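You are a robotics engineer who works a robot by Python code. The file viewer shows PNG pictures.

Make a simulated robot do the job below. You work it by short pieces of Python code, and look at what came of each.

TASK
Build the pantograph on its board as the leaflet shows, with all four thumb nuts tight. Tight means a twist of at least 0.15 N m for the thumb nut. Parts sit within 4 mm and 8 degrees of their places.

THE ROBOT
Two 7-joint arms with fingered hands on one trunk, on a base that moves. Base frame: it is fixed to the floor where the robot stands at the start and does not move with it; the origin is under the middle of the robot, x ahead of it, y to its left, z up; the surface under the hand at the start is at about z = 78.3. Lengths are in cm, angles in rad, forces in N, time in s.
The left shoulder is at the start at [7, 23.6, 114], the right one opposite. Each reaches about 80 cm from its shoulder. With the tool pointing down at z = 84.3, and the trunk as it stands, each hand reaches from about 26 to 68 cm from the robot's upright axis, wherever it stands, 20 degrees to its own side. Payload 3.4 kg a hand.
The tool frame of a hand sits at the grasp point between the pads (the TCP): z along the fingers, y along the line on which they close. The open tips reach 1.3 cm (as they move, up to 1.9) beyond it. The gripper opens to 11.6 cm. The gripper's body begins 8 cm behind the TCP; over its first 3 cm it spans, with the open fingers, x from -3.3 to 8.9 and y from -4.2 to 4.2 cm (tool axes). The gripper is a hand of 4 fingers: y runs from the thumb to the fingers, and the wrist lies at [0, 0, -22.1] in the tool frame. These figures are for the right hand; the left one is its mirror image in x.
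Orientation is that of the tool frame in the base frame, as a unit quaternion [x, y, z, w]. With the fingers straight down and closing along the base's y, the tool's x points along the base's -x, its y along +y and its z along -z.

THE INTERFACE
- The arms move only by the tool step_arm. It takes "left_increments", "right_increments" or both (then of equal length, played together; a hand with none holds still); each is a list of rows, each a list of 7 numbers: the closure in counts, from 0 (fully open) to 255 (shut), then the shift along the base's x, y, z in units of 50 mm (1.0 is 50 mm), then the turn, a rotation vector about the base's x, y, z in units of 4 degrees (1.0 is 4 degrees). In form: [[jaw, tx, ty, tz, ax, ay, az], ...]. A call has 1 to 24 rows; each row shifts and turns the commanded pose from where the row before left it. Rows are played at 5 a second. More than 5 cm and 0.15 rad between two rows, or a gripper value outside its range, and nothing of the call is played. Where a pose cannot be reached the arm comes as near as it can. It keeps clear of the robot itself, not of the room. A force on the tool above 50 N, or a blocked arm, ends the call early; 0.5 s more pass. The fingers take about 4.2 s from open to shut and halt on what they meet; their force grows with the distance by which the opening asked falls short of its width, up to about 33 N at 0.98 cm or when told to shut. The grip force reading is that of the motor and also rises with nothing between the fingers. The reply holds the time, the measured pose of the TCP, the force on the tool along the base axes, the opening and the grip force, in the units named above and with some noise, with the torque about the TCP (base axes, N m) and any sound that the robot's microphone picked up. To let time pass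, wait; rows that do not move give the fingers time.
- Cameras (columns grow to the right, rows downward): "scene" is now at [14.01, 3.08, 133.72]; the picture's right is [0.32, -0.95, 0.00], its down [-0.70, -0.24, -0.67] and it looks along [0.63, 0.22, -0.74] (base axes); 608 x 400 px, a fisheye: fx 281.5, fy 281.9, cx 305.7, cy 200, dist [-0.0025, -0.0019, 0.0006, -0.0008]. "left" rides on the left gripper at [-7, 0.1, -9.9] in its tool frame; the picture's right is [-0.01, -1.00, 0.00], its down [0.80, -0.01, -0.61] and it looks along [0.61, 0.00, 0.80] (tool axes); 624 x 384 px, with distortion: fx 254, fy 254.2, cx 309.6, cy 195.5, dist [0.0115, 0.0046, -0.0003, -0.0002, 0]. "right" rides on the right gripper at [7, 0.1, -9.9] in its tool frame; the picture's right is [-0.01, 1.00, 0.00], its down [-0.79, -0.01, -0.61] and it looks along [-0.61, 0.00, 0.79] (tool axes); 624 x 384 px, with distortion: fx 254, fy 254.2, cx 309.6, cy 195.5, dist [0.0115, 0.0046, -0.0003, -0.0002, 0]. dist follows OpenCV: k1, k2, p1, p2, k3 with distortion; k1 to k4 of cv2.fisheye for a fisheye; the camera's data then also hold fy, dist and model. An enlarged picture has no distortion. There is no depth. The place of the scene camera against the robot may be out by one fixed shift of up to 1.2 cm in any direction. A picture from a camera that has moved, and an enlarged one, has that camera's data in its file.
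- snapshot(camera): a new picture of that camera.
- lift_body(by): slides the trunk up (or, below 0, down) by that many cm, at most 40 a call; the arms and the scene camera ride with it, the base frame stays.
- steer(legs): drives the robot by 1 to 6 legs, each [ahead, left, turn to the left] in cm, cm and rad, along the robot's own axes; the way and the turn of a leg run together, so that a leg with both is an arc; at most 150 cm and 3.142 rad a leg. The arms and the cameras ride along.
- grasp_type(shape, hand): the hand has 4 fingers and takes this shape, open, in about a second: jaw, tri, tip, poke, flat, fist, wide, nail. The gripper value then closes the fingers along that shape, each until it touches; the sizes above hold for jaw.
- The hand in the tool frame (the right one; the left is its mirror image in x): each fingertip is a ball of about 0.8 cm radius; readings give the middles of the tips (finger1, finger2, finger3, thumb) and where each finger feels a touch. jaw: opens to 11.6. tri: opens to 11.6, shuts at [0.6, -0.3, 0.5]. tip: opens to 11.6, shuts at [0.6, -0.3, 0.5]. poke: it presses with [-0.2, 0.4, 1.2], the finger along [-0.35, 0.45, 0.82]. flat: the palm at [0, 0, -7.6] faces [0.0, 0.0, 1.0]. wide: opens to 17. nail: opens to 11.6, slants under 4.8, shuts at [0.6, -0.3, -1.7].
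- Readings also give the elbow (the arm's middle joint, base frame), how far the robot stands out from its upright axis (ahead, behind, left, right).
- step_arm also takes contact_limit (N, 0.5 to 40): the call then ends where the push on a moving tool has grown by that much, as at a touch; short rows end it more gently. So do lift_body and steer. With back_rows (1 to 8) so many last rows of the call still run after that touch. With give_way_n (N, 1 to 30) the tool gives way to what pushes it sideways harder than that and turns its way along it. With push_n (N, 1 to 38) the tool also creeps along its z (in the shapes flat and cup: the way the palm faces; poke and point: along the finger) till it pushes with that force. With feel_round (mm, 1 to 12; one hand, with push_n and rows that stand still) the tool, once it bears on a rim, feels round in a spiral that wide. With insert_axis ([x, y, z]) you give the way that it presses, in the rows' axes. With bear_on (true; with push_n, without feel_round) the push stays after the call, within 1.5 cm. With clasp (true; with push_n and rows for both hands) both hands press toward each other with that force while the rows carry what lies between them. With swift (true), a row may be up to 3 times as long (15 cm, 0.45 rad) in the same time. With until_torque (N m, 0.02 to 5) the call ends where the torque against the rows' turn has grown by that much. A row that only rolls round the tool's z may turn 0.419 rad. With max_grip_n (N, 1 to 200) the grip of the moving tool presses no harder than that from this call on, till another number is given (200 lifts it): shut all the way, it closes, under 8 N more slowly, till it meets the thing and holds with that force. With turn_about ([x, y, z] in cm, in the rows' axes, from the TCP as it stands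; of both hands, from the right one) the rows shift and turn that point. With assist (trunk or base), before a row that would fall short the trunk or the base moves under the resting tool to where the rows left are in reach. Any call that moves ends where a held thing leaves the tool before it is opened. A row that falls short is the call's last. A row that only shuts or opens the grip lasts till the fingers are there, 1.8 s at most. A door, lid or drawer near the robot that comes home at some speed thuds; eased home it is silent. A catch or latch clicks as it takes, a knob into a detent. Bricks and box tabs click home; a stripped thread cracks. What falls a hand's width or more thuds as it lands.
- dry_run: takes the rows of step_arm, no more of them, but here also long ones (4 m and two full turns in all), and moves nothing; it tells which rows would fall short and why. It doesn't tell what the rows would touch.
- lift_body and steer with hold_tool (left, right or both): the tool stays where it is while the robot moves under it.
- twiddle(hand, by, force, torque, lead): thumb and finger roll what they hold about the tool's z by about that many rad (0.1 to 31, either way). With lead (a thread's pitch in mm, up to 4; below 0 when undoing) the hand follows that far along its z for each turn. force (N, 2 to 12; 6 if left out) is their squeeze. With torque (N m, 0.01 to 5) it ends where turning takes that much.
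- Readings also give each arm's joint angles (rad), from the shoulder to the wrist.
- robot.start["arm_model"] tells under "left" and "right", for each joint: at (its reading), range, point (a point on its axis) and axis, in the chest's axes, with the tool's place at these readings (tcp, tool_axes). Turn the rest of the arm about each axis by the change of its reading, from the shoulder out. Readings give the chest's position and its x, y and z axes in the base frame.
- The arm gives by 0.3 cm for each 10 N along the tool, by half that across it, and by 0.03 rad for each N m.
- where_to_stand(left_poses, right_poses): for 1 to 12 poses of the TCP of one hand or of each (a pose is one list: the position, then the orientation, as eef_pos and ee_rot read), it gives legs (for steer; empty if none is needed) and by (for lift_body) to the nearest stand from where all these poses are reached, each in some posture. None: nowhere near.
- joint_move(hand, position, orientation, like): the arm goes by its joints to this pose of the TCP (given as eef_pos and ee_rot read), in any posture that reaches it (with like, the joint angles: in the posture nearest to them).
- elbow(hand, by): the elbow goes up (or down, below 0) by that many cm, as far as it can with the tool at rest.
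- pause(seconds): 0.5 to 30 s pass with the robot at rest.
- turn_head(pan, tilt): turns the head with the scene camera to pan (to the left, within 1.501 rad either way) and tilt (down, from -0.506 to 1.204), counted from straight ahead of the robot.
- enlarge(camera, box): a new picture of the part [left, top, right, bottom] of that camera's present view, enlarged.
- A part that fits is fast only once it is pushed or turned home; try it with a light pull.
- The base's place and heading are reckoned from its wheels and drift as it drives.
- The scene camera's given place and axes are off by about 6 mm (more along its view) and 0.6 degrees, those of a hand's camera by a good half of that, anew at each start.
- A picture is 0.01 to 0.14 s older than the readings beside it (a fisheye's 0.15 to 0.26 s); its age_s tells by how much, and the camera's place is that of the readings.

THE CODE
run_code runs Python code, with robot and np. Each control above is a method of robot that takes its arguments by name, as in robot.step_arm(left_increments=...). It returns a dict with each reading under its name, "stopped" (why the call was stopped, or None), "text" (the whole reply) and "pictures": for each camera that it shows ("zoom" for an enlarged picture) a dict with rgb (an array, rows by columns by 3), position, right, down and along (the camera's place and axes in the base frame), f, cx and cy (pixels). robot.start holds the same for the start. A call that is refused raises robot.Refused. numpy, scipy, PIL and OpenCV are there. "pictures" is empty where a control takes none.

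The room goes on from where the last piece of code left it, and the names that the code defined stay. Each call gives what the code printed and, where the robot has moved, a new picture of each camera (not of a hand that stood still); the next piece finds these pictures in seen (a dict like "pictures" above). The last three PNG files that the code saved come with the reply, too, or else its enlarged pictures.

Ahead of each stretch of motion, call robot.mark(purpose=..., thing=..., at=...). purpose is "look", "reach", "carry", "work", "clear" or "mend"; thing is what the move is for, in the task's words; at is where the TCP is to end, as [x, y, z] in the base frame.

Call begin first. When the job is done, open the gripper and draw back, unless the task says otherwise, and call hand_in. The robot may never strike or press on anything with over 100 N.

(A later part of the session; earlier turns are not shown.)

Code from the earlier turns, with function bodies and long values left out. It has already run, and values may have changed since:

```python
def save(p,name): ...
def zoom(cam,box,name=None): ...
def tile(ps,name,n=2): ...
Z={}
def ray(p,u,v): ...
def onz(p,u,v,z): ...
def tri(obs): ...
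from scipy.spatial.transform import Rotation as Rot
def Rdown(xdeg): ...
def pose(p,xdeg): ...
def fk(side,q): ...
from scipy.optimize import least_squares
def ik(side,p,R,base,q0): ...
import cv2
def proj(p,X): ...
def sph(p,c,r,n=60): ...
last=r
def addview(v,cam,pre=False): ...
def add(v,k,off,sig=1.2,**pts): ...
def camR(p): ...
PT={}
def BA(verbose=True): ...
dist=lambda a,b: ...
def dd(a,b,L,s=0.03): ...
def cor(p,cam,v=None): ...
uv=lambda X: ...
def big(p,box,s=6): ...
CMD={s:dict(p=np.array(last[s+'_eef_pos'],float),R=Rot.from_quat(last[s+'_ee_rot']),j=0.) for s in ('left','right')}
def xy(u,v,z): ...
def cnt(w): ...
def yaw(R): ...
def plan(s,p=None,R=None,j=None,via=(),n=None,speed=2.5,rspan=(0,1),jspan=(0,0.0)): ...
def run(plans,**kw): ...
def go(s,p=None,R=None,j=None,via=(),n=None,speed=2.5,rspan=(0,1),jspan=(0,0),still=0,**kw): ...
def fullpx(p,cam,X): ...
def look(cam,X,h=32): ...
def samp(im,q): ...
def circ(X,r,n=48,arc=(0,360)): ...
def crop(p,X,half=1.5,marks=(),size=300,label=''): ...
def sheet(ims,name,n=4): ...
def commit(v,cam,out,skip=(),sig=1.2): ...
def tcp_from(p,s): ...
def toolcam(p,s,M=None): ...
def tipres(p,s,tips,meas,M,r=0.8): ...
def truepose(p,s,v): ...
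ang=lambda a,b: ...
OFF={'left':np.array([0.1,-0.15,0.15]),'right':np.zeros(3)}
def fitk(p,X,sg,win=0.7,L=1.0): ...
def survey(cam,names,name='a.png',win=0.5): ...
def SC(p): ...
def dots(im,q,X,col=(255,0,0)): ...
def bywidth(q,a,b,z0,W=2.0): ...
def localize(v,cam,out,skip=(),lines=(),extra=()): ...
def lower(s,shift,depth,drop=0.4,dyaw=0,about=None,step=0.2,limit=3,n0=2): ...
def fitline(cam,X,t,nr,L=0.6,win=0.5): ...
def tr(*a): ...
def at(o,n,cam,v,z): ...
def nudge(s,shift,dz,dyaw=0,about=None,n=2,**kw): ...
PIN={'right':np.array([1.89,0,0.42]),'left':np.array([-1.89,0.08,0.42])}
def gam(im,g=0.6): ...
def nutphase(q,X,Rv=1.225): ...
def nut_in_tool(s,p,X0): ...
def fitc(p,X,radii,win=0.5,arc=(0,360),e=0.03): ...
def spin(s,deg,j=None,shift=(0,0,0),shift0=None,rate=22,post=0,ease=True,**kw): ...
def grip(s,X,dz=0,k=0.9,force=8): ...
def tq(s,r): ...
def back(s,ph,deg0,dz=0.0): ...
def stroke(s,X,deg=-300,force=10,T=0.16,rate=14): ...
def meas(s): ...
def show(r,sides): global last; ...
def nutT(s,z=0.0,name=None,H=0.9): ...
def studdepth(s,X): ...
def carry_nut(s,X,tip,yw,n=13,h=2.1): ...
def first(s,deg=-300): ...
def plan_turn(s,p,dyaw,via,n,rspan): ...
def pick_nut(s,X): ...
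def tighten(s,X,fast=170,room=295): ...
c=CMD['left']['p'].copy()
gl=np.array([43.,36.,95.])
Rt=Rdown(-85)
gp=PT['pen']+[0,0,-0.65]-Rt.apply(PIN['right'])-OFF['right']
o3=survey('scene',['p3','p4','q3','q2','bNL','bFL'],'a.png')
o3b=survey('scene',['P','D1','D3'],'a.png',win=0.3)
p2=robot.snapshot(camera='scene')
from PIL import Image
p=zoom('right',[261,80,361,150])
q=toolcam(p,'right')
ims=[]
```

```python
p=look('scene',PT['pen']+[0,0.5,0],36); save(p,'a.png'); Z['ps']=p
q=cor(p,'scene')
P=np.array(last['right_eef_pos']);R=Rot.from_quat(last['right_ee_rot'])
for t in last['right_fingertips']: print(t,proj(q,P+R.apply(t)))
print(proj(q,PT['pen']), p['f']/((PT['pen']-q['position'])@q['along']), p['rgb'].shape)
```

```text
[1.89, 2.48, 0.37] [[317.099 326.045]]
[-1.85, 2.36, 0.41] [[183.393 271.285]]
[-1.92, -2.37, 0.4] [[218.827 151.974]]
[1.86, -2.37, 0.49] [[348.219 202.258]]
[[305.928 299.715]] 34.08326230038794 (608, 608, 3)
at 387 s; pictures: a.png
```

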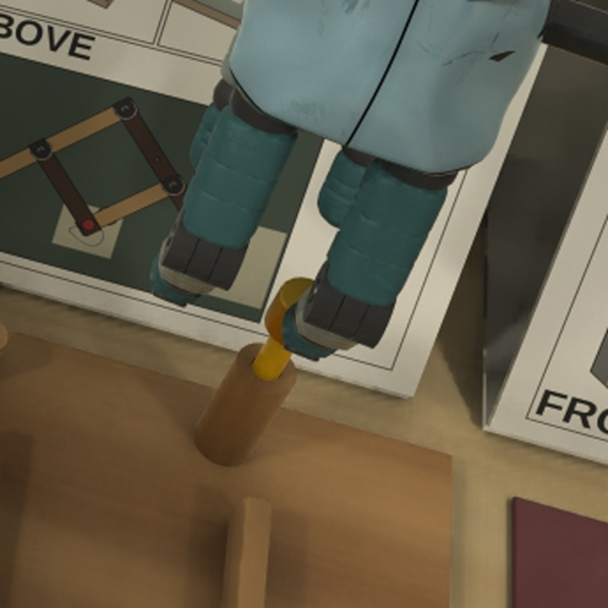

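```python
qs=cor(Z['ps'],'scene'); qt=dict(qs); qt['position']=R.inv().apply(qs['position']-P)
for k in ['right','down','along']: qt[k]=R.inv().apply(qs[k])
qh=toolcam(Z['rs1'],'right'); c=proj(qh,np.array([1.693,0.068,2.6]))[0]
print(tri([(qt,311.5,292.5),(qh,*c)]))
import copy
sv=dict(CMD['right'])
Rg=CMD['right']['R']; pg=CMD['right']['p']+Rg.apply([1.72-1.89,0.04,0])+[0,0,-2.7]; print(pg)
for yw in [-85,-70,-55,-100,-120]:
    Rt=Rdown(yw); tgt=PT['P']+[0,0,8.2-0.65+1.2]-Rt.apply(PIN['right'])
    rows=[[200,*((pg-sv['p'])/5),0,0,0],[200,0,0,7/5,0,0,0],[200,*((tgt-pg-[0,0,7])/5),0,0,(yw+85)/4],[200,0,0,-1.1,0,0,0]]
    r=robot.dry_run(right_increments=[[float(a) for a in x] for x in rows]); print(yw,tgt,r['text'])
```

```text
(array([1.84, 0.04, 2.11]), [0.06, 0.06])
[73.442  0.805 86.693]
-85 [43.226 -5.104 93.27 ] every row is in reach
right fingertips at the last pose, as now bent (base frame): [[40.7, -7.4, 87.4], [40.5, -3.6, 87.4], [45.3, -3.2, 87.4], [45.6, -7.0, 87.3]]
-70 [42.743 -5.206 93.27 ] every row is in reach
right fingertips at the last pose, as now bent (base frame): [[40.9, -8.0, 87.4], [39.7, -4.4, 87.4], [44.2, -2.8, 87.4], [45.5, -6.4, 87.3]]
-55 [42.303 -5.429 93.27 ] every row is in reach
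right fingertips at the last pose, as now bent (base frame): [[41.2, -8.6, 87.4], [39.1, -5.4, 87.4], [43.0, -2.7, 87.4], [45.2, -5.8, 87.3]]
-100 [43.719 -5.131 93.27 ] every row is in reach
right fingertips at the last pose, as now bent (base frame): [[40.8, -6.8, 87.4], [41.5, -3.0, 87.4], [46.2, -3.9, 87.4], [45.6, -7.6, 87.3]]
-120 [44.333 -5.362 93.27 ] every row is in reach
right fingertips at the last pose, as now bent (base frame): [[41.0, -6.0, 87.4], [43.0, -2.7, 87.4], [47.2, -5.1, 87.4], [45.3, -8.4, 87.3]]
at 387 s; pictures: scene
```

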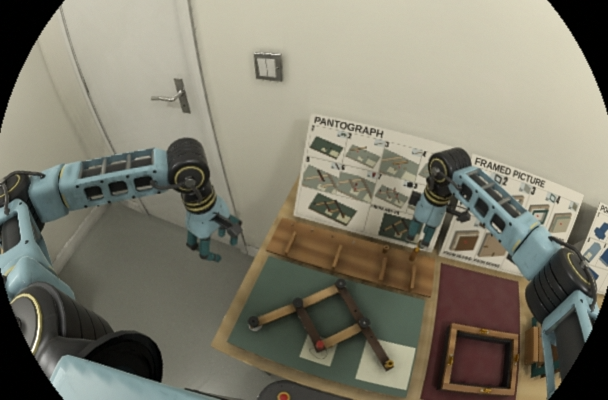

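```python
p=look('scene',PT['pen']+[-0.5,0.3,0.3],20); Z['ps2']=p; qs=cor(p,'scene'); qt=dict(qs); qt['position']=R.inv().apply(qs['position']-P)
for k in ['right','down','along']: qt[k]=R.inv().apply(qs[k])
im=np.asarray(p['rgb']).astype(np.uint8).copy(); im=cv2.resize(im,None,fx=1.5,fy=1.5,interpolation=cv2.INTER_CUBIC)
sc=qt['f']/((np.array([1.8,0,2.4])-qt['position'])@qt['along']); sh=np.array([-6,5])*sc/34.08; print(sc,sh)
def dots(X,col):
    for a in proj(qt,X): cv2.circle(im,tuple(int(round(b)) for b in (a+sh+0.5)*1.5-0.5),1,col,-1)
for t in [[1.89,2.42,0.42],[1.89,-2.40,0.42]]:
    a=np.linspace(0,2*np.pi,30)[:,None]; dots(np.array(t)+0.8*(np.cos(a)*qt['right']+np.sin(a)*qt['down']),(255,0,0))
for X,col in [([1.72,0.07,2.5],(0,255,0)),([1.89,0.07,2.2],(255,255,255))]:
    dots(circ(X,0.8,30),col); dots(circ(np.array(X)+[0,0,1.4],0.8,30),col)
Image.fromarray(im).save('a.png')
```

```text
34.11427445235089 [-6.006  5.005]
at 387 s; pictures: a.png
```

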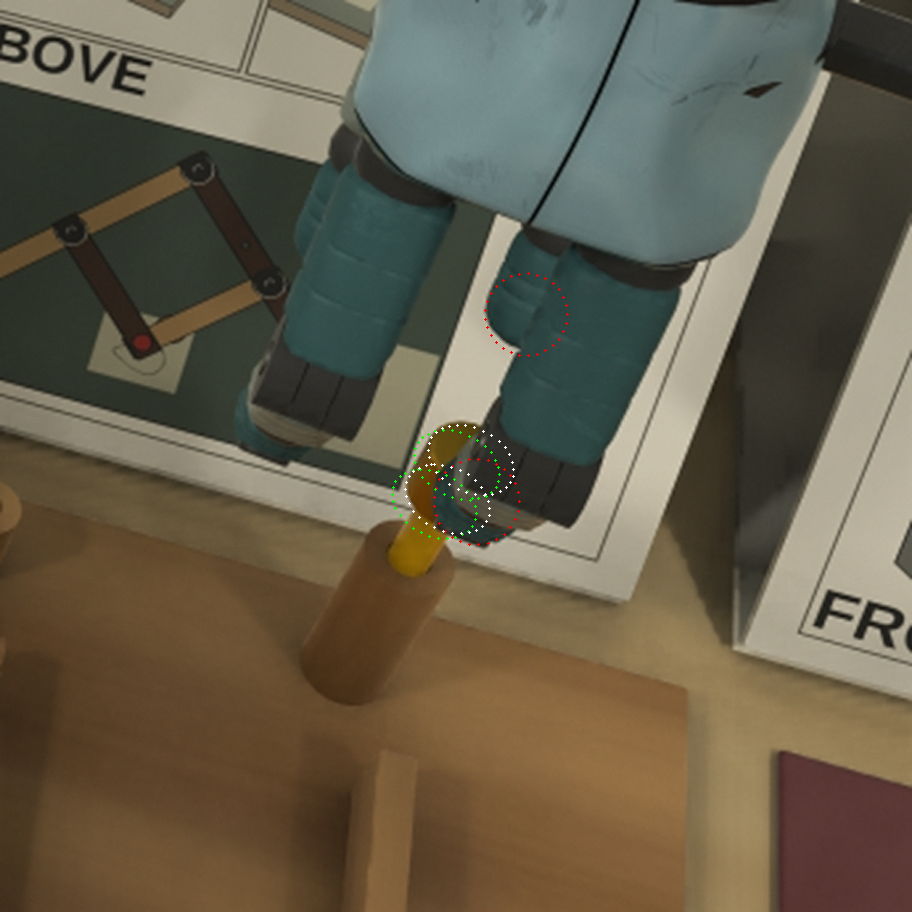

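```python
Rg=CMD['right']['R']; pg=CMD['right']['p']+Rg.apply([-0.02,0.03,0])+[0,0,-2.5]
robot.mark(purpose='reach',thing='pencil',at=[float(a) for a in pg])
r=go('right',pg,j=cnt(2.7),n=5,contact_limit=4)
p=zoom('right',[235,85,385,200],'a.png'); q=toolcam(p,'right')
for z in [-0.5,-0.3,-0.1]:
    print(z,fitc(q,np.array([1.9,0.04,z]),[0.78],0.4))
save(look('scene',PT['pen'],36),'b.png')
```

```text
right t 389.0 pos [73.28, 0.43, 87.05] cmd [73.46  0.66 86.89] yaw -84.9/-85.0 zax [-0.006 -0.003] F [0.2, 0.3, 0.1] T [0.0, -0.02, 0.03] w 2.71 g 0.1 q [1.21, 0.26, -1.41, 0.94, -1.9, 1.42, 0.84]
-0.5 (array([ 1.895,  0.074, -0.5  ]), np.float64(1.6420193365664606))
-0.3 (array([ 1.785,  0.045, -0.3  ]), np.float64(1.7540540948548669))
-0.1 (array([ 1.685,  0.052, -0.1  ]), np.float64(1.7007727651574005))
at 389 s; pictures: scene, right, a.png, b.png
```

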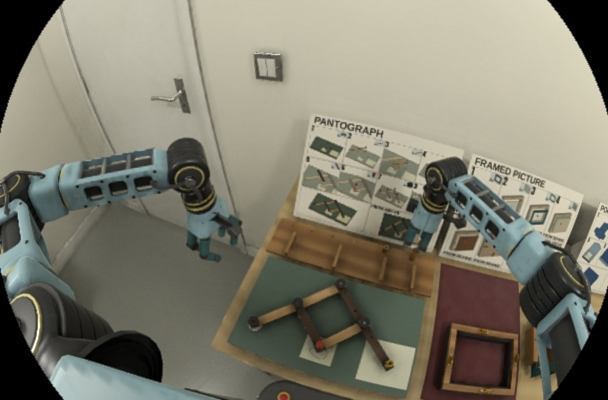

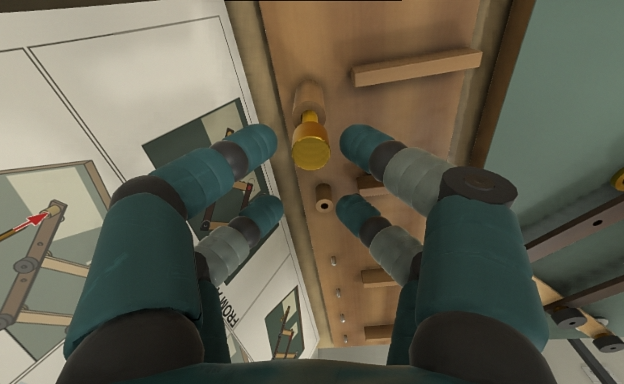

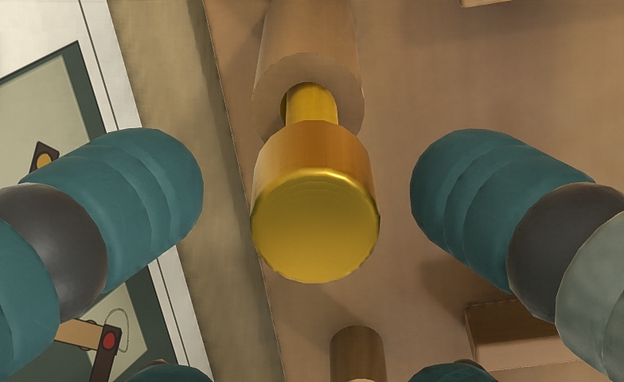

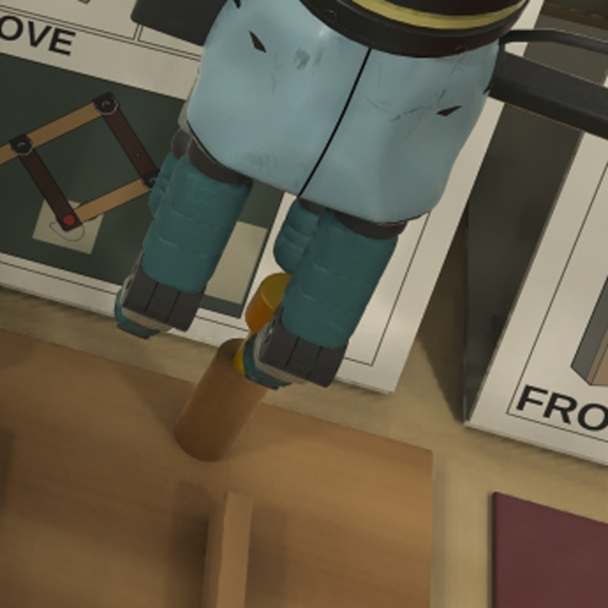

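```python
r=go('right',CMD['right']['p']+Rg.apply([-0.07,0,0]),j=cnt(0.8),n=1,still=3,max_grip_n=9)
print(r['right_fingertips'],[l for l in r['text'].split('\n') if 'touch' in l])
p=zoom('right',[235,85,385,200],'a.png'); Z['pg']=p
```

```text
right t 390.7 pos [73.35, 0.54, 86.93] cmd [73.46  0.73 86.89] yaw -84.9/-85.0 zax [-0.003 -0.003] F [-0.15, 0.12, 0.1] T [0.0, 0.03, 0.02] w 1.14 g 9.1 q [1.21, 0.25, -1.41, 0.94, -1.9, 1.42, 0.84]
[[1.88, 1.36, 0.34], [-1.94, 0.67, 0.15], [-2.02, -0.57, 0.07], [1.94, -1.19, 0.38]] ['right_touch: [[1.9, 0.87, 0.36], -, -, [1.89, -0.73, 0.4]]']
at 391 s; pictures: scene, right, a.png
```

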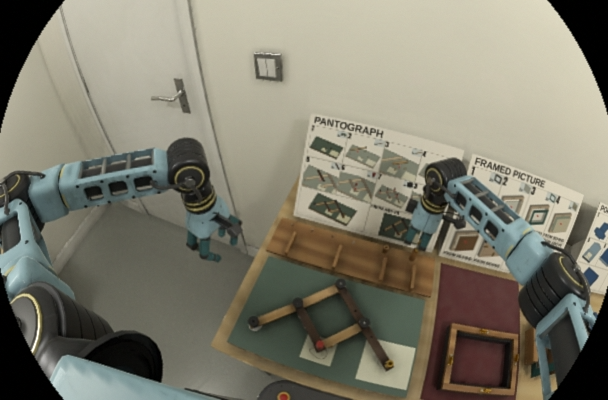

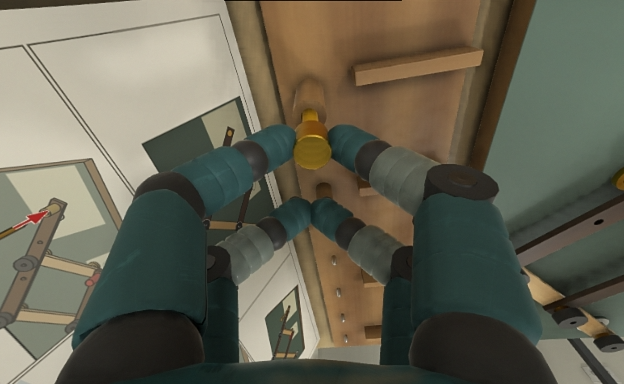

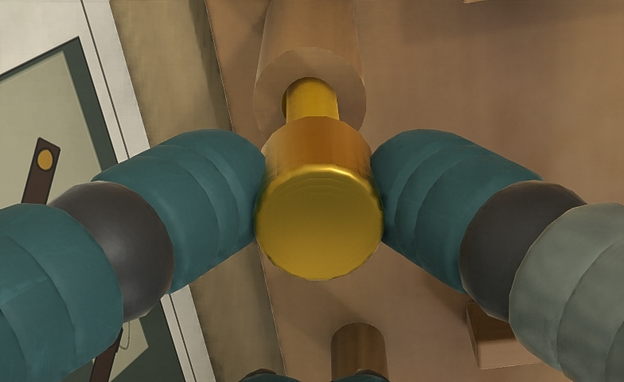

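```python
tgt=PT['P']+[0,0,3.8]-Rg.apply(PIN['right'])
robot.mark(purpose='carry',thing='pencil',at=[float(a) for a in tgt])
r=go('right',CMD['right']['p']+[0,0,6.7],n=10,contact_limit=5)
p=zoom('right',[235,65,385,180],'a.png'); Z['pl']=p
Z['pls']=look('scene',PT['pen']+[0,0,2],40); save(Z['pls'],'b.png')
```

```text
right t 393.9 pos [73.4, 0.44, 93.72] cmd [73.46  0.73 93.59] yaw -84.9/-85.0 zax [-0.003 -0.003] F [0.3, -0.4, 0.7] T [0.02, 0.0, -0.01] w 1.13 g 8.0 q [1.3, 0.3, -1.37, 1.06, -1.85, 1.55, 0.89]
at 394 s; pictures: scene, right, a.png, b.png
```

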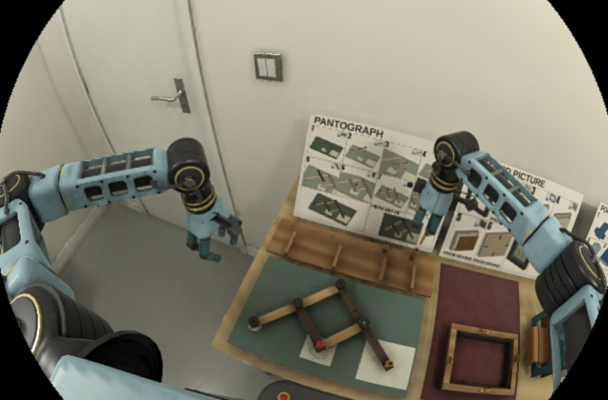

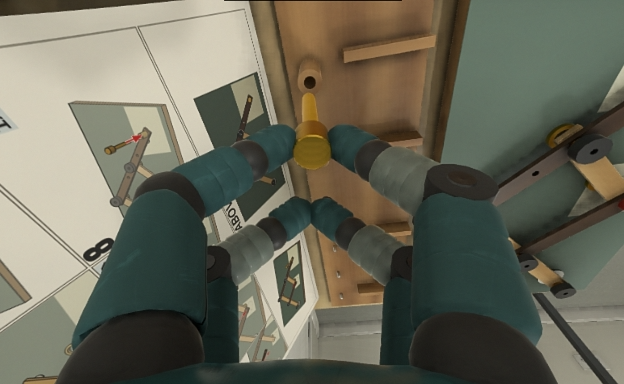

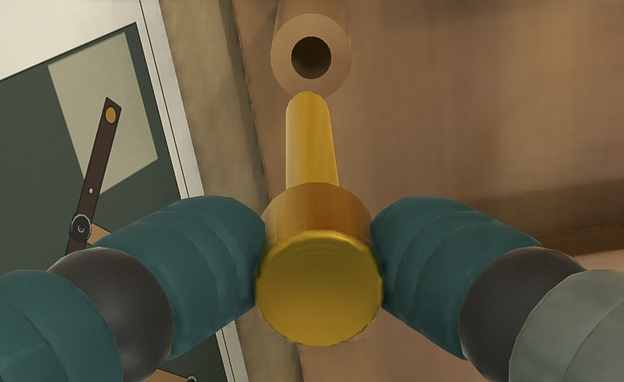

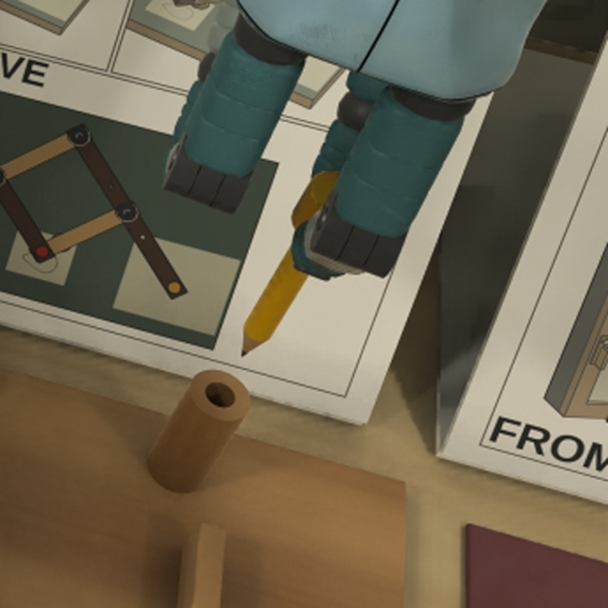

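```python
def scene_in_tool(p,P,R,v=None):
    qs=cor(p,'scene',v); qt=dict(qs); qt['position']=R.inv().apply(qs['position']-P)
    for k in ['right','down','along']: qt[k]=R.inv().apply(qs[k])
    return qt
P=np.array(last['right_eef_pos']);R=Rot.from_quat(last['right_ee_rot'])
qt=scene_in_tool(Z['pls'],P,R); qh=toolcam(Z['pl'],'right')
C,s=fitc(qh,np.array([1.88,0.08,-0.35]),[0.78],0.3); print('cap',C,proj(qt,C))
def ring(C,d,l,r,n=24):
    a=np.cross(d,[0,1,0]);a/=np.linalg.norm(a);b=np.cross(d,a);t=np.linspace(0,2*np.pi,n,endpoint=False)[:,None]
    return C+l*d+r*(np.cos(t)*a+np.sin(t)*b)
sh=np.array([325,190])-proj(qt,C)[0]; print(sh)
E,res=tri([(qt,*(np.array([255,335])-sh)),(qh,307,110)]); print(E,res); d=(E-C)/np.linalg.norm(E-C); Ls=np.linalg.norm(E-C); print(d,Ls)
qt2=dict(qt); qt2['cx']=qt['cx']+sh[0]; qt2['cy']=qt['cy']+sh[1]
mk=[ring(C,d,0,0.78),ring(C,d,1.4,0.78),ring(C,d,Ls,0.36,12),[C+(Ls+1.0)*d],ring(C,d,3.5,0.36,12)]
sheet([crop(qt2,C+4*d,4.2,mk,size=700),crop(qh,C+3*d,2.3,mk,size=700)],'a.png')
```

```text
cap [ 1.858  0.117 -0.35 ] [[346.592 187.34 ]]
[-21.592   2.66 ]
[2.1  0.01 6.51] [0.16, 0.16]
[ 0.035 -0.016  0.999] 6.865107643485039
at 394 s; pictures: a.png
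```

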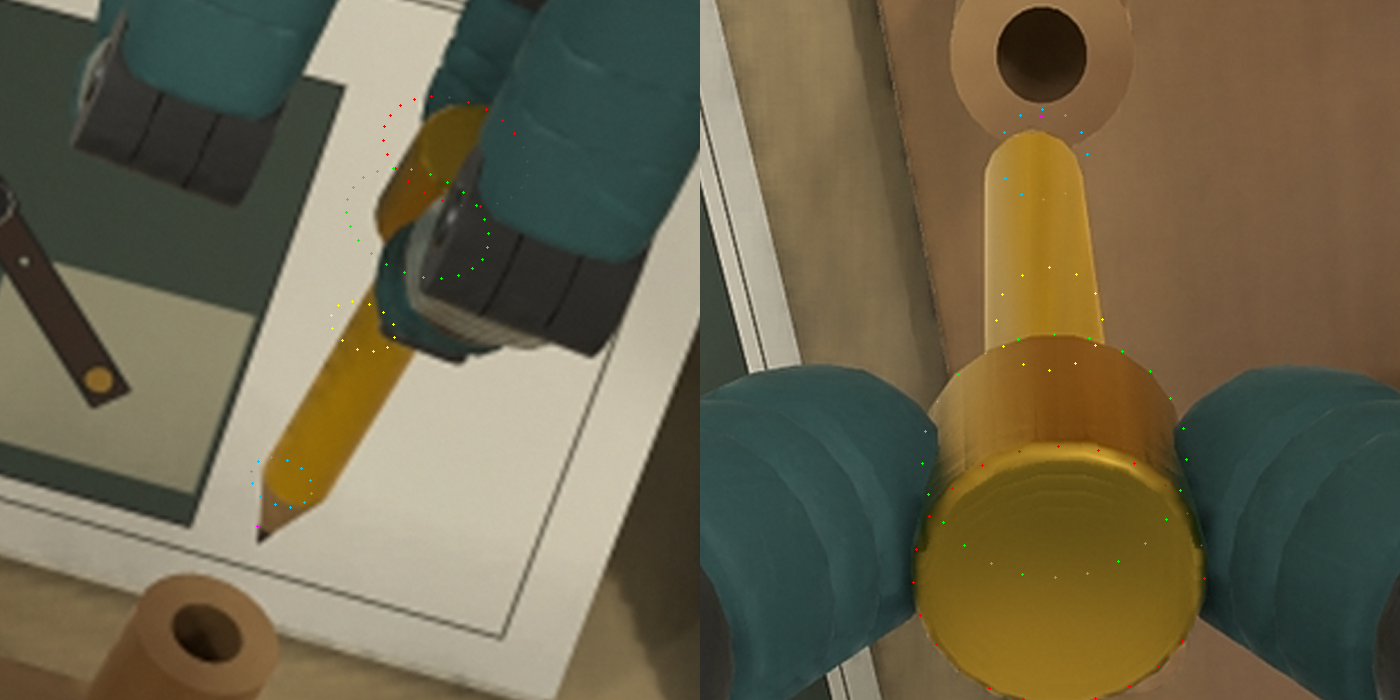

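```python
def uncrop(p,X,half,size,uv_):
    c=proj(p,X)[0]; hp=max(half*p['f']/((X-p['position'])@p['along']),10); s=size/2/hp
    return (np.array(uv_,float)-size/2)/s+c
us=lambda a:uncrop(qt2,C+4*d,4.2,700,a); uh=lambda a:uncrop(qh,C+3*d,2.3,700,np.array(a)-[700,0])
S_side=[us(a) for a in [(268,458),(372,287),(327,496),(412,353)]]; S_cap=[us(a) for a in [(380,199),(425,130)]]; S_tip=us((259,545)); S_end=us((296,478)); S_top=us((492,172))
H_side=[uh(a) for a in [(985,185),(985,345),(1082,175),(1104,340)]]; H_end=uh((1033,172)); H_top=uh((1059,573))
def model(x):
    C_=x[:3]; d_=np.array([x[3],x[4],1]); d_/=np.linalg.norm(d_); return C_,d_,x[5],x[6],x[7],x[8:10]
def ld(p,uv_,C_,d_):
    o,dd=ray(p,*uv_); n=np.cross(dd,d_); return abs((C_-o)@n)/np.linalg.norm(n)
def f(x):
    C_,d_,r,Ls_,L_,s_=model(x); res=[]
    res+=[(ld(qt,a-s_,C_,d_)-r)/0.02 for a in S_side]+[(ld(qt,a-s_,C_,d_)-0.79)/0.03 for a in S_cap]+[(ld(qh,a,C_,d_)-r)/0.01 for a in H_side]
    res+=list((proj(qt,C_+L_*d_)[0]+s_-S_tip)/1)+list((proj(qt,C_+Ls_*d_)[0]+s_-S_end)/2)+list((proj(qt,C_)[0]+s_-S_top)/3)
    res+=list((proj(qh,C_+Ls_*d_)[0]-H_end)/2)+list((proj(qh,C_)[0]-H_top)/2)+list((s_-[-6,5])/4)+[(C_[0]-1.88)/0.05]
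    return np.array(res)
s=least_squares(f,[1.86,0.1,-0.35,0,0,0.39,6.8,8,-6,5]); print(s.x,s.fun.round(1))
Cp,dp,rp,Lsp,Lp,shp=model(s.x); print('tip',Cp+Lp*dp,'end',Cp+Lsp*dp,np.degrees(dp[:2]))
```

```text
[ 1.902  0.125 -0.324  0.    -0.028  0.395  6.935  8.431 -7.91   5.268] [ 0.4 -0.7 -0.3 -1.8 -0.  -1.4  0.2  0.4  0.4  0.2 -0.7 -0.4 -0.1  0.7 -0.2 -1.7  0.   0.8  0.2 -0.6 -0.5  0.1  0.4]
tip [ 1.905 -0.114  8.104] end [ 1.905 -0.071  6.608] [ 0.021 -1.622]
at 394 s; pictures: none, as the robot has not moved
```

```python
TIP=Cp+Lp*dp
ax=np.cross(dp,[0,0,1]); Ra=Rot.from_rotvec(ax/np.linalg.norm(ax)*np.arcsin(np.linalg.norm(ax)))
Rt=Rdown(-85)*Ra; print(Rt.apply(dp))
pt=PT['P']+[0,0,0.9]-Rt.apply(TIP)-np.array([-0.15,-0.15,0.08]); print(pt)
rows,cc=plan('right',pt,Rt,via=[(pt+CMD['right']['p'])/2+[0,0,1.0]],n=15)
dr=robot.dry_run(right_increments=rows); print(dr['text'])
if 'every row is in reach' in dr['text']:
    r=run({'right':(rows,cc)})
    Z['ph1']=zoom('right',[235,45,385,180],'a.png'); Z['ps3']=look('scene',PT['P']+[0,0,2],40); save(Z['ps3'],'b.png')
```

```text
[-0. -0. -1.]
[43.47  -4.933 93.025]
every row is in reach
right fingertips at the last pose, as now bent (base frame): [[42.1, -7.2, 92.7], [42.4, -3.3, 93.0], [43.7, -3.2, 93.0], [44.6, -7.0, 92.6]]
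right t 397.6 pos [43.26, -5.32, 93.11] cmd [43.47 -4.93 93.02] yaw -85.0/-85.0 zax [-0.032 -0.003] F [0.3, 0.0, -0.5] T [-0.03, 0.01, 0.01] w 1.13 g 9.6 q [1.05, 0.74, -1.46, 2.4, -1.98, 1.67, 1.78]
at 398 s; pictures: scene, right, a.png, b.png
```

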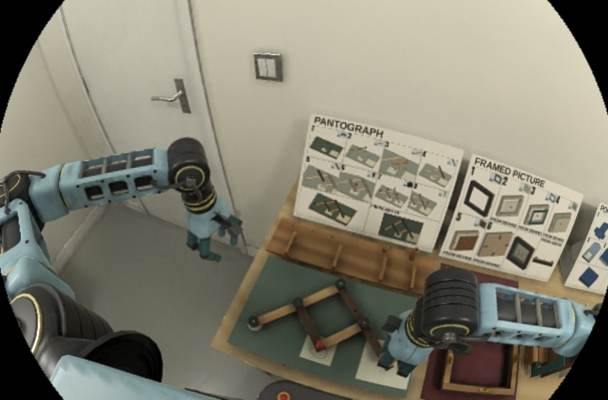

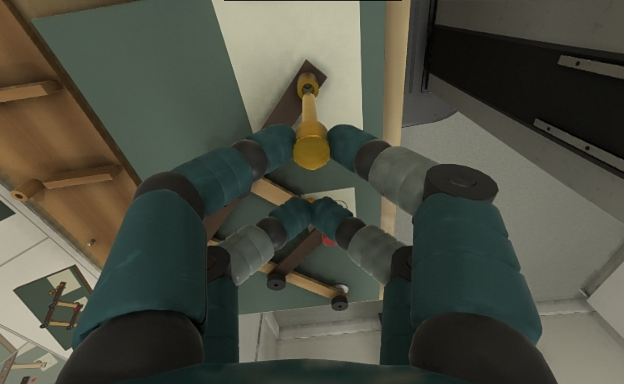

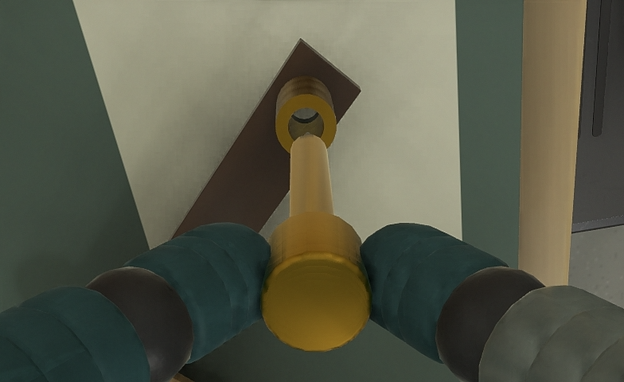

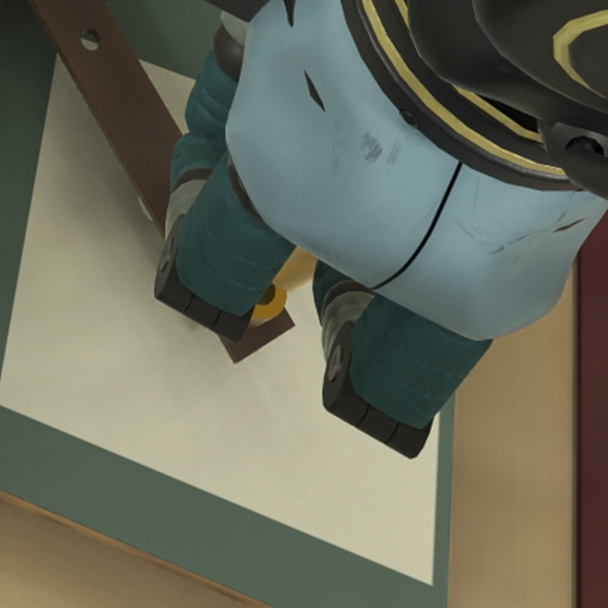

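```python
p=zoom('right',[257,55,361,119]); Z['ph2']=p; qh2=toolcam(p,'right')
P=np.array(last['right_eef_pos']);R=Rot.from_quat(last['right_ee_rot'])
Xs=R.inv().apply(PT['P']-P); print('predicted in tool',Xs)
ims=[]
for z in [Xs[2]-0.3,Xs[2],Xs[2]+0.3]:
    X,s=fitc(qh2,onz(qh2,*proj(qh2,Xs)[0],z),[0.75,0.44],0.4,arc=(-130,130)); A=Cp+dp*(X[2]-Cp[2])/dp[2]
    print(z,X,s,'off tool',X-A,'base',R.apply(X-A))
    ims.append(crop(qh2,X,1.6,[circ(X,0.75,24),circ(X,0.44,24),ring(Cp,dp,Lsp,rp,16),[TIP]],size=500))
sheet(ims,'a.png')
ps=look('scene',PT['P']+[0,0,0.5],30); qs=cor(ps,'scene'); Z['ps4']=ps
sheet([crop(qs,PT['P'],2.0,[circ(PT['P'],0.75,24),[PT['P']],[P+R.apply(TIP)],P+R.apply(ring(Cp,dp,Lsp,rp,16))],size=700)],'b.png'); print(qs['position'])
```

```text
predicted in tool [ 1.672 -0.258  9.006]
8.706362512658924 [ 1.846 -0.136  8.706] 3.7988877343823306 off tool [-0.059 -0.005  0.   ] base [-0.    0.06 -0.  ]
9.006362512658924 [ 1.772 -0.14   9.006] 3.8545570412732397 off tool [-0.134 -0.     0.   ] base [-0.011  0.133 -0.   ]
9.306362512658925 [ 1.699 -0.143  9.306] 3.7942313712283573 off tool [-0.207  0.005  0.   ] base [-0.023  0.206  0.   ]
[ 26.918   3.392 143.741]
at 398 s; pictures: a.png, b.png
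```

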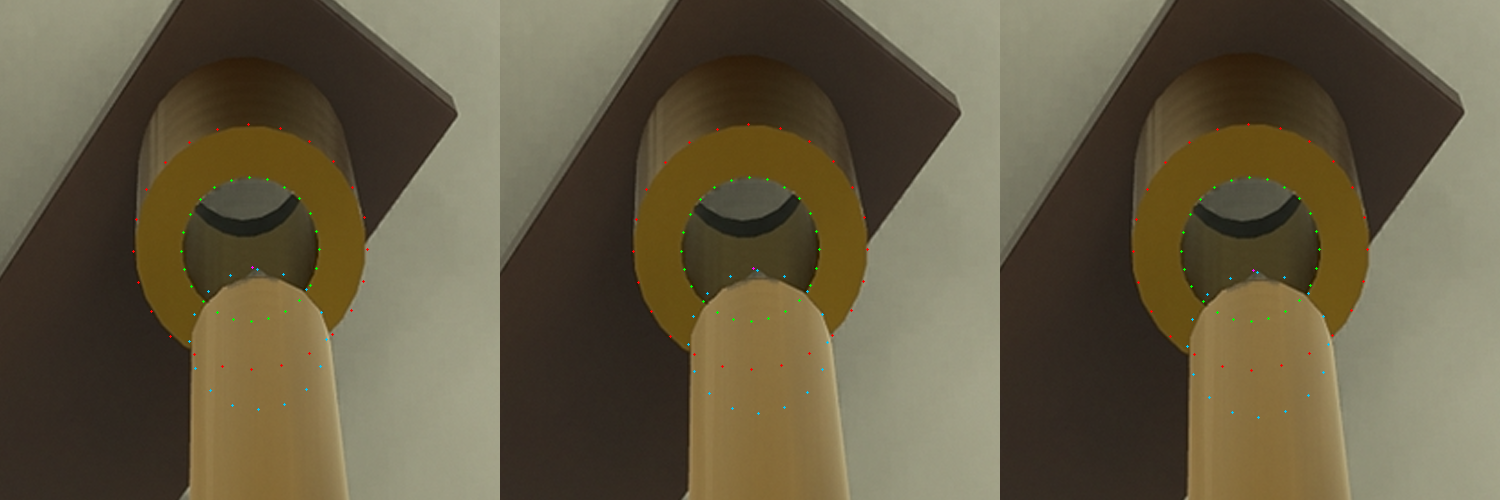

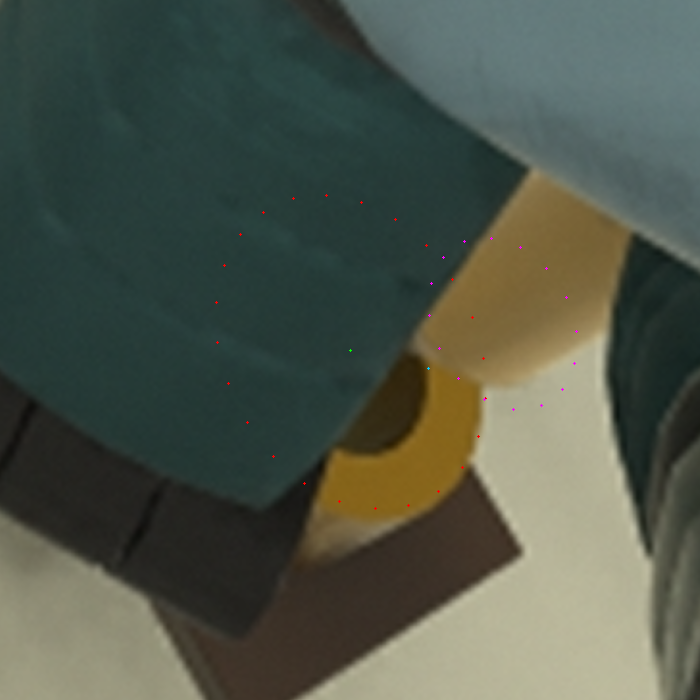

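```python
r=lower('right',[-0.01,0.09],2.0,drop=0.6,step=0.35,limit=2.5)
p=zoom('right',[257,60,361,124]); Z['ph3']=p; qh2=toolcam(p,'right')
P=np.array(last['right_eef_pos']);R=Rot.from_quat(last['right_ee_rot'])
Xs=R.inv().apply(PT['P']-P); print('predicted in tool',Xs)
X,s=fitc(qh2,np.array([1.86,-0.08,7.0]),[0.75,0.44],0.3,arc=(-80,80)); A=Cp+dp*(X[2]-Cp[2])/dp[2]
print(X,s,'off tool',X-A,'base',R.apply(X-A))
sheet([crop(qh2,X,1.4,[circ(X,0.75,24),circ(X,0.44,24),ring(Cp,dp,Lsp,rp,16),ring(Cp,dp,7.0-Cp[2],rp,16)],size=700),crop(qh2,X,1.4,size=700)],'a.png')
```

```text
right t 399.5 pos [43.3, -5.14, 91.19] cmd [43.46 -4.84 91.02] yaw -85.0/-85.0 zax [-0.032 -0.003] F [0.4, -0.3, -0.9] T [0.01, 0.01, 0.0] w 1.13 g 9.2 q [1.02, 0.73, -1.5, 2.36, -2.05, 1.64, 1.76]
predicted in tool [ 1.848 -0.14   7.089]
[ 1.944 -0.113  7.   ] 3.8675682059500476 off tool [ 0.039 -0.03   0.   ] base [ 0.033 -0.036 -0.001]
at 399 s; pictures: scene, right, a.png
```

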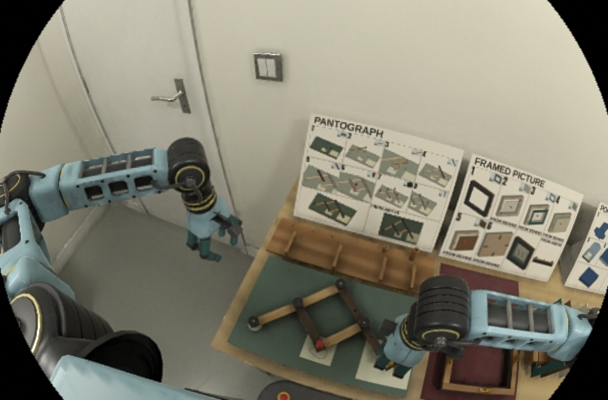

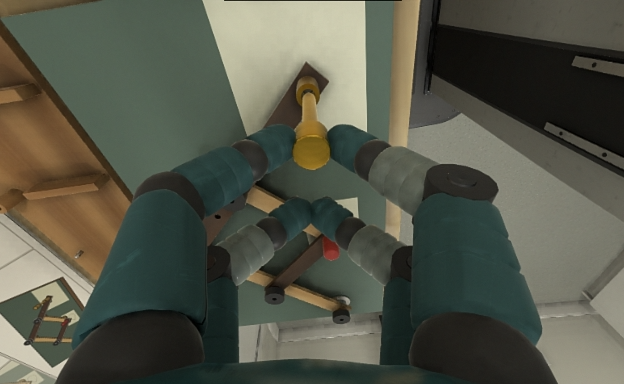

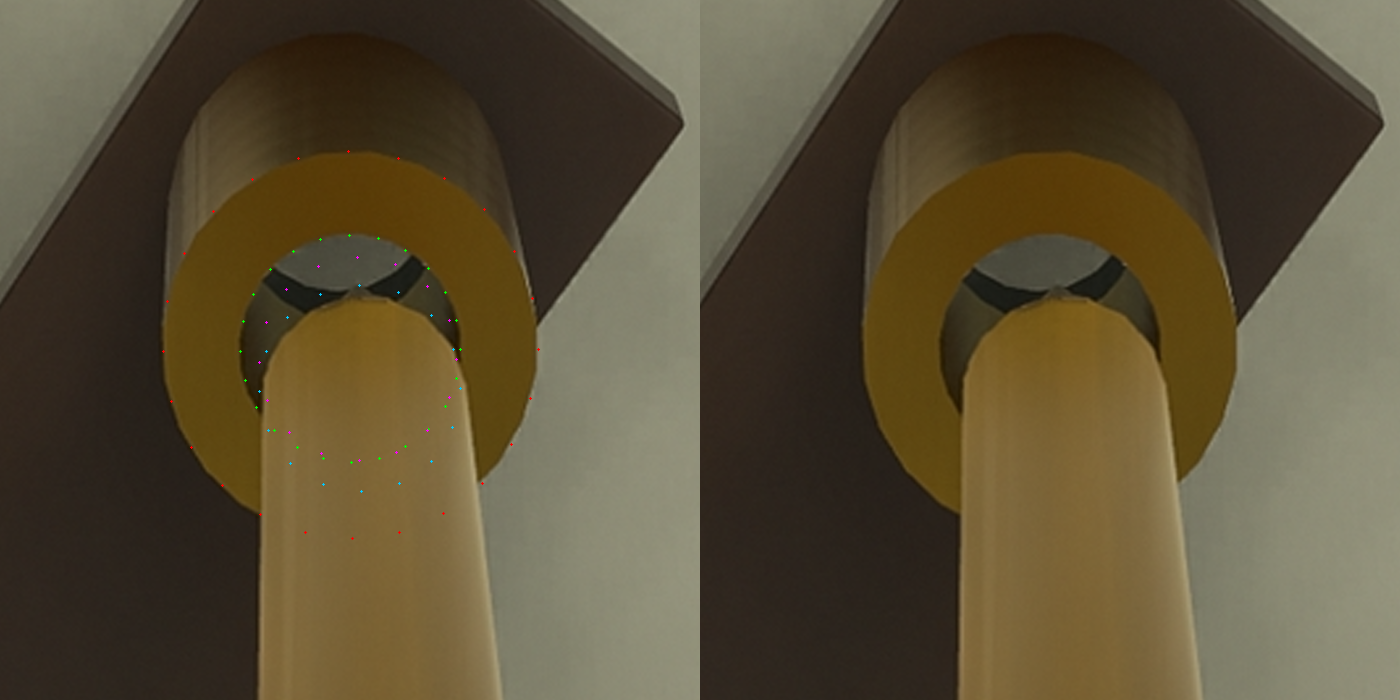

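```python
r=lower('right',[0.045,-0.07],3.15,drop=0.3,step=0.16,limit=2.0)
p=zoom('right',[247,55,371,131]); Z['ph4']=p; qh2=toolcam(p,'right'); save(p,'b.png')
P=np.array(last['right_eef_pos']);R=Rot.from_quat(last['right_ee_rot'])
Xs=R.inv().apply(PT['P']-P); print('predicted in tool',Xs,'tip',P+R.apply(TIP))
X,s=fitc(qh2,np.array([1.9,0.0,Xs[2]]),[0.75,0.44],0.3,arc=(-80,80)); A=Cp+dp*(X[2]-Cp[2])/dp[2]
print(X,s,'off tool',X-A,'base',R.apply(X-A))
sheet([crop(qh2,X,1.4,[circ(X,0.75,24),circ(X,0.44,24),ring(Cp,dp,Xs[2]-Cp[2],rp,16)],size=700)],'a.png')
print([l for l in r['text'].split('\n') if 'touch' in l])
```

```text
STOPPED stopped in row 20 (right hand): the force on the tool changed by as much as was asked; the commanded pose now lies on the row's line, as far along as the tool got
right t 404.2 pos [43.3, -5.14, 88.13] cmd [43.3  -5.14 88.13] yaw -85.0/-85.0 zax [-0.032 -0.003] F [0.0, -0.6, 1.2] T [0.0, -0.01, -0.01] w 1.24 g 8.5 q [0.97, 0.73, -1.56, 2.31, -2.13, 1.58, 1.73]
predicted in tool [ 1.848 -0.04   4.031] tip [43.317 -7.051 80.026]
[1.832 0.032 4.031] 3.5007360598238746 off tool [-0.072  0.031  0.   ] base [-0.037  0.069  0.001]
['right_touch: [[1.96, 0.82, 0.29], -, -, [1.9, -0.83, 0.45]]']
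at 405 s; pictures: scene, right, b.png, a.png
```

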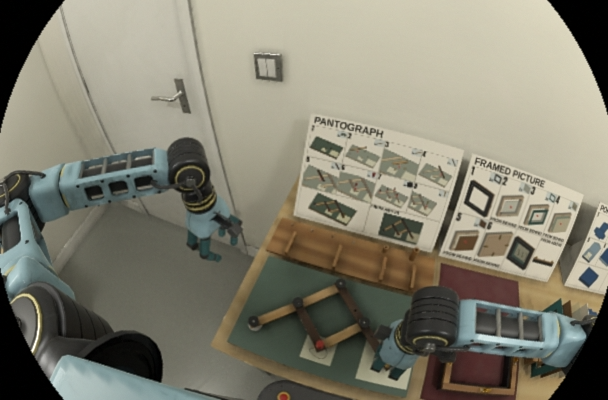

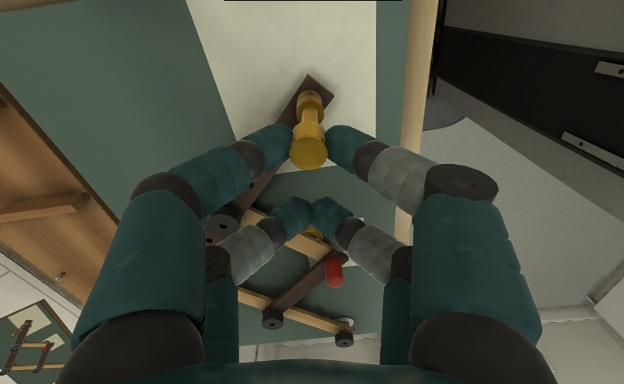

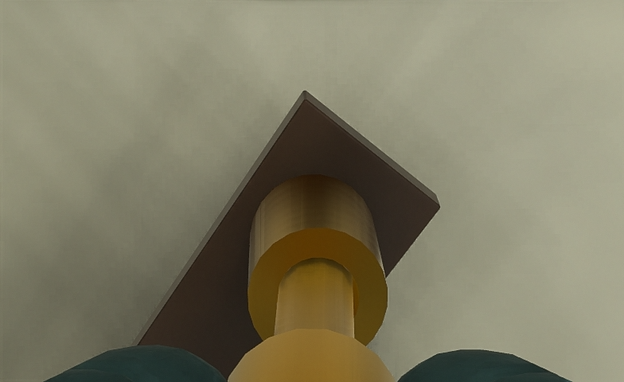

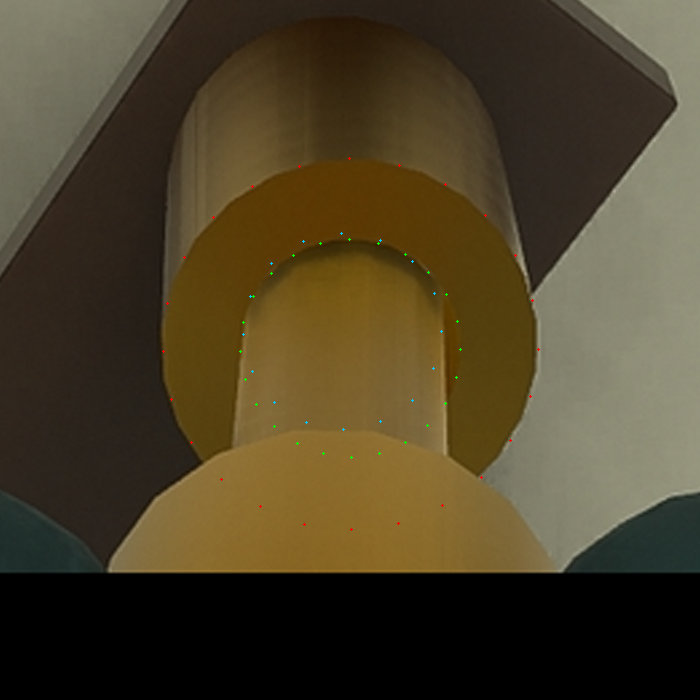

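```python
pe=np.array([47.0,-21.0,97.0])
robot.mark(purpose='clear',thing='pencil',at=pe.tolist())
r=go('right',j=cnt(3.3),n=1)
print(r['right_fingertips'],[l for l in r['text'].split('\n') if 'touch' in l])
Z['ph5']=zoom('right',[235,65,385,180],'b.png')
if r['right_grip_width']>2.8:
    rows,cc=plan('right',pe,Rdown(-85),via=[CMD['right']['p']+[0,0,6.0]],n=12,rspan=(0.3,1))
    dr=robot.dry_run(right_increments=rows); print(dr['text'])
    if 'every row is in reach' in dr['text']:
        r=run({'right':(rows,cc)})
        Z['fin']=zoom('scene',[225,245,435,400],'a.png')
```

```text
right t 406.0 pos [43.29, -5.14, 88.1] cmd [43.51 -4.91 88.08] yaw -85.0/-85.0 zax [-0.032 -0.003] F [0.01, 0.25, 0.6] T [-0.01, -0.04, 0.01] w 3.33 g 0.1 q [0.97, 0.73, -1.56, 2.31, -2.13, 1.58, 1.73]
[[1.88, 2.5, 0.46], [-1.93, 2.49, 0.36], [-1.98, -2.34, 0.49], [1.82, -2.51, 0.35]] []
right hand would fall short: row 6, 7, 8, 9, 10, 11, 12 (row 6: joint 4 at its end (1 is at the shoulder); short by 0.5 cm and 0.0 rad; the last pose is in reach with the trunk moved by 10.0 cm; with assist the robot looks for a place from which the rows are in reach)
right fingertips at the last pose, as now bent (base frame): [[44.5, -23.4, 96.5], [44.3, -19.6, 96.6], [49.0, -19.2, 96.5], [49.5, -22.9, 96.6]]
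at 406 s; pictures: scene, right, b.png
```

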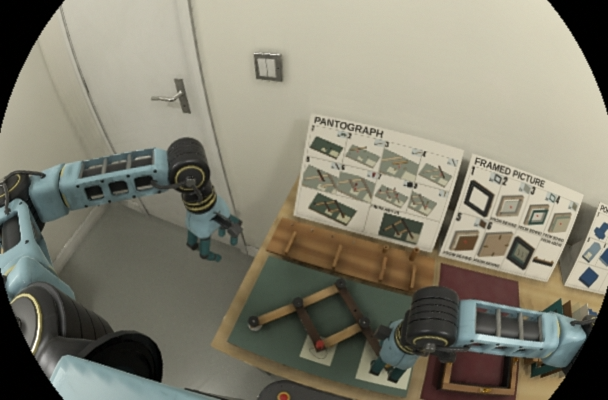

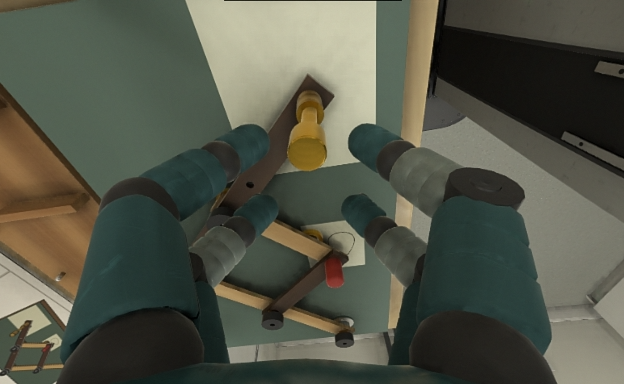

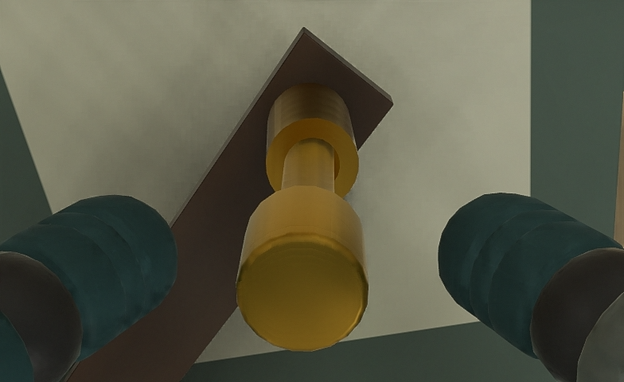

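```python
for pe in [np.array([54.0,-17.0,96.0]),np.array([57.0,-17.0,96.0]),np.array([57.0,-13.0,96.0])]:
    rows,cc=plan('right',pe,Rdown(-85),via=[CMD['right']['p']+[0,0,5.0]],n=12,rspan=(0.3,1))
    dr=robot.dry_run(right_increments=rows); print(pe,dr['text'])
    if 'every row is in reach' in dr['text']:
        robot.mark(purpose='clear',thing='pencil',at=pe.tolist())
        r=run({'right':(rows,cc)})
        Z['fin']=zoom('scene',[225,245,435,400],'a.png'); Z['leaf']=zoom('scene',[285,105,455,250],'b.png'); break
```

```text
[ 54. -17.  96.] every row is in reach
right fingertips at the last pose, as now bent (base frame): [[51.5, -19.4, 95.5], [51.3, -15.6, 95.6], [56.0, -15.2, 95.5], [56.5, -18.9, 95.6]]
right t 409.6 pos [53.74, -17.33, 95.8] cmd [ 54. -17.  96.] yaw -84.9/-85.0 zax [-0.004 -0.002] F [-0.4, 0.1, 0.6] T [0.03, -0.01, 0.02] w 3.37 g 0.1 q [1.09, 1.25, -1.29, 2.34, -1.8, 1.55, 1.23]
at 410 s; pictures: scene, right, a.png, b.png
```

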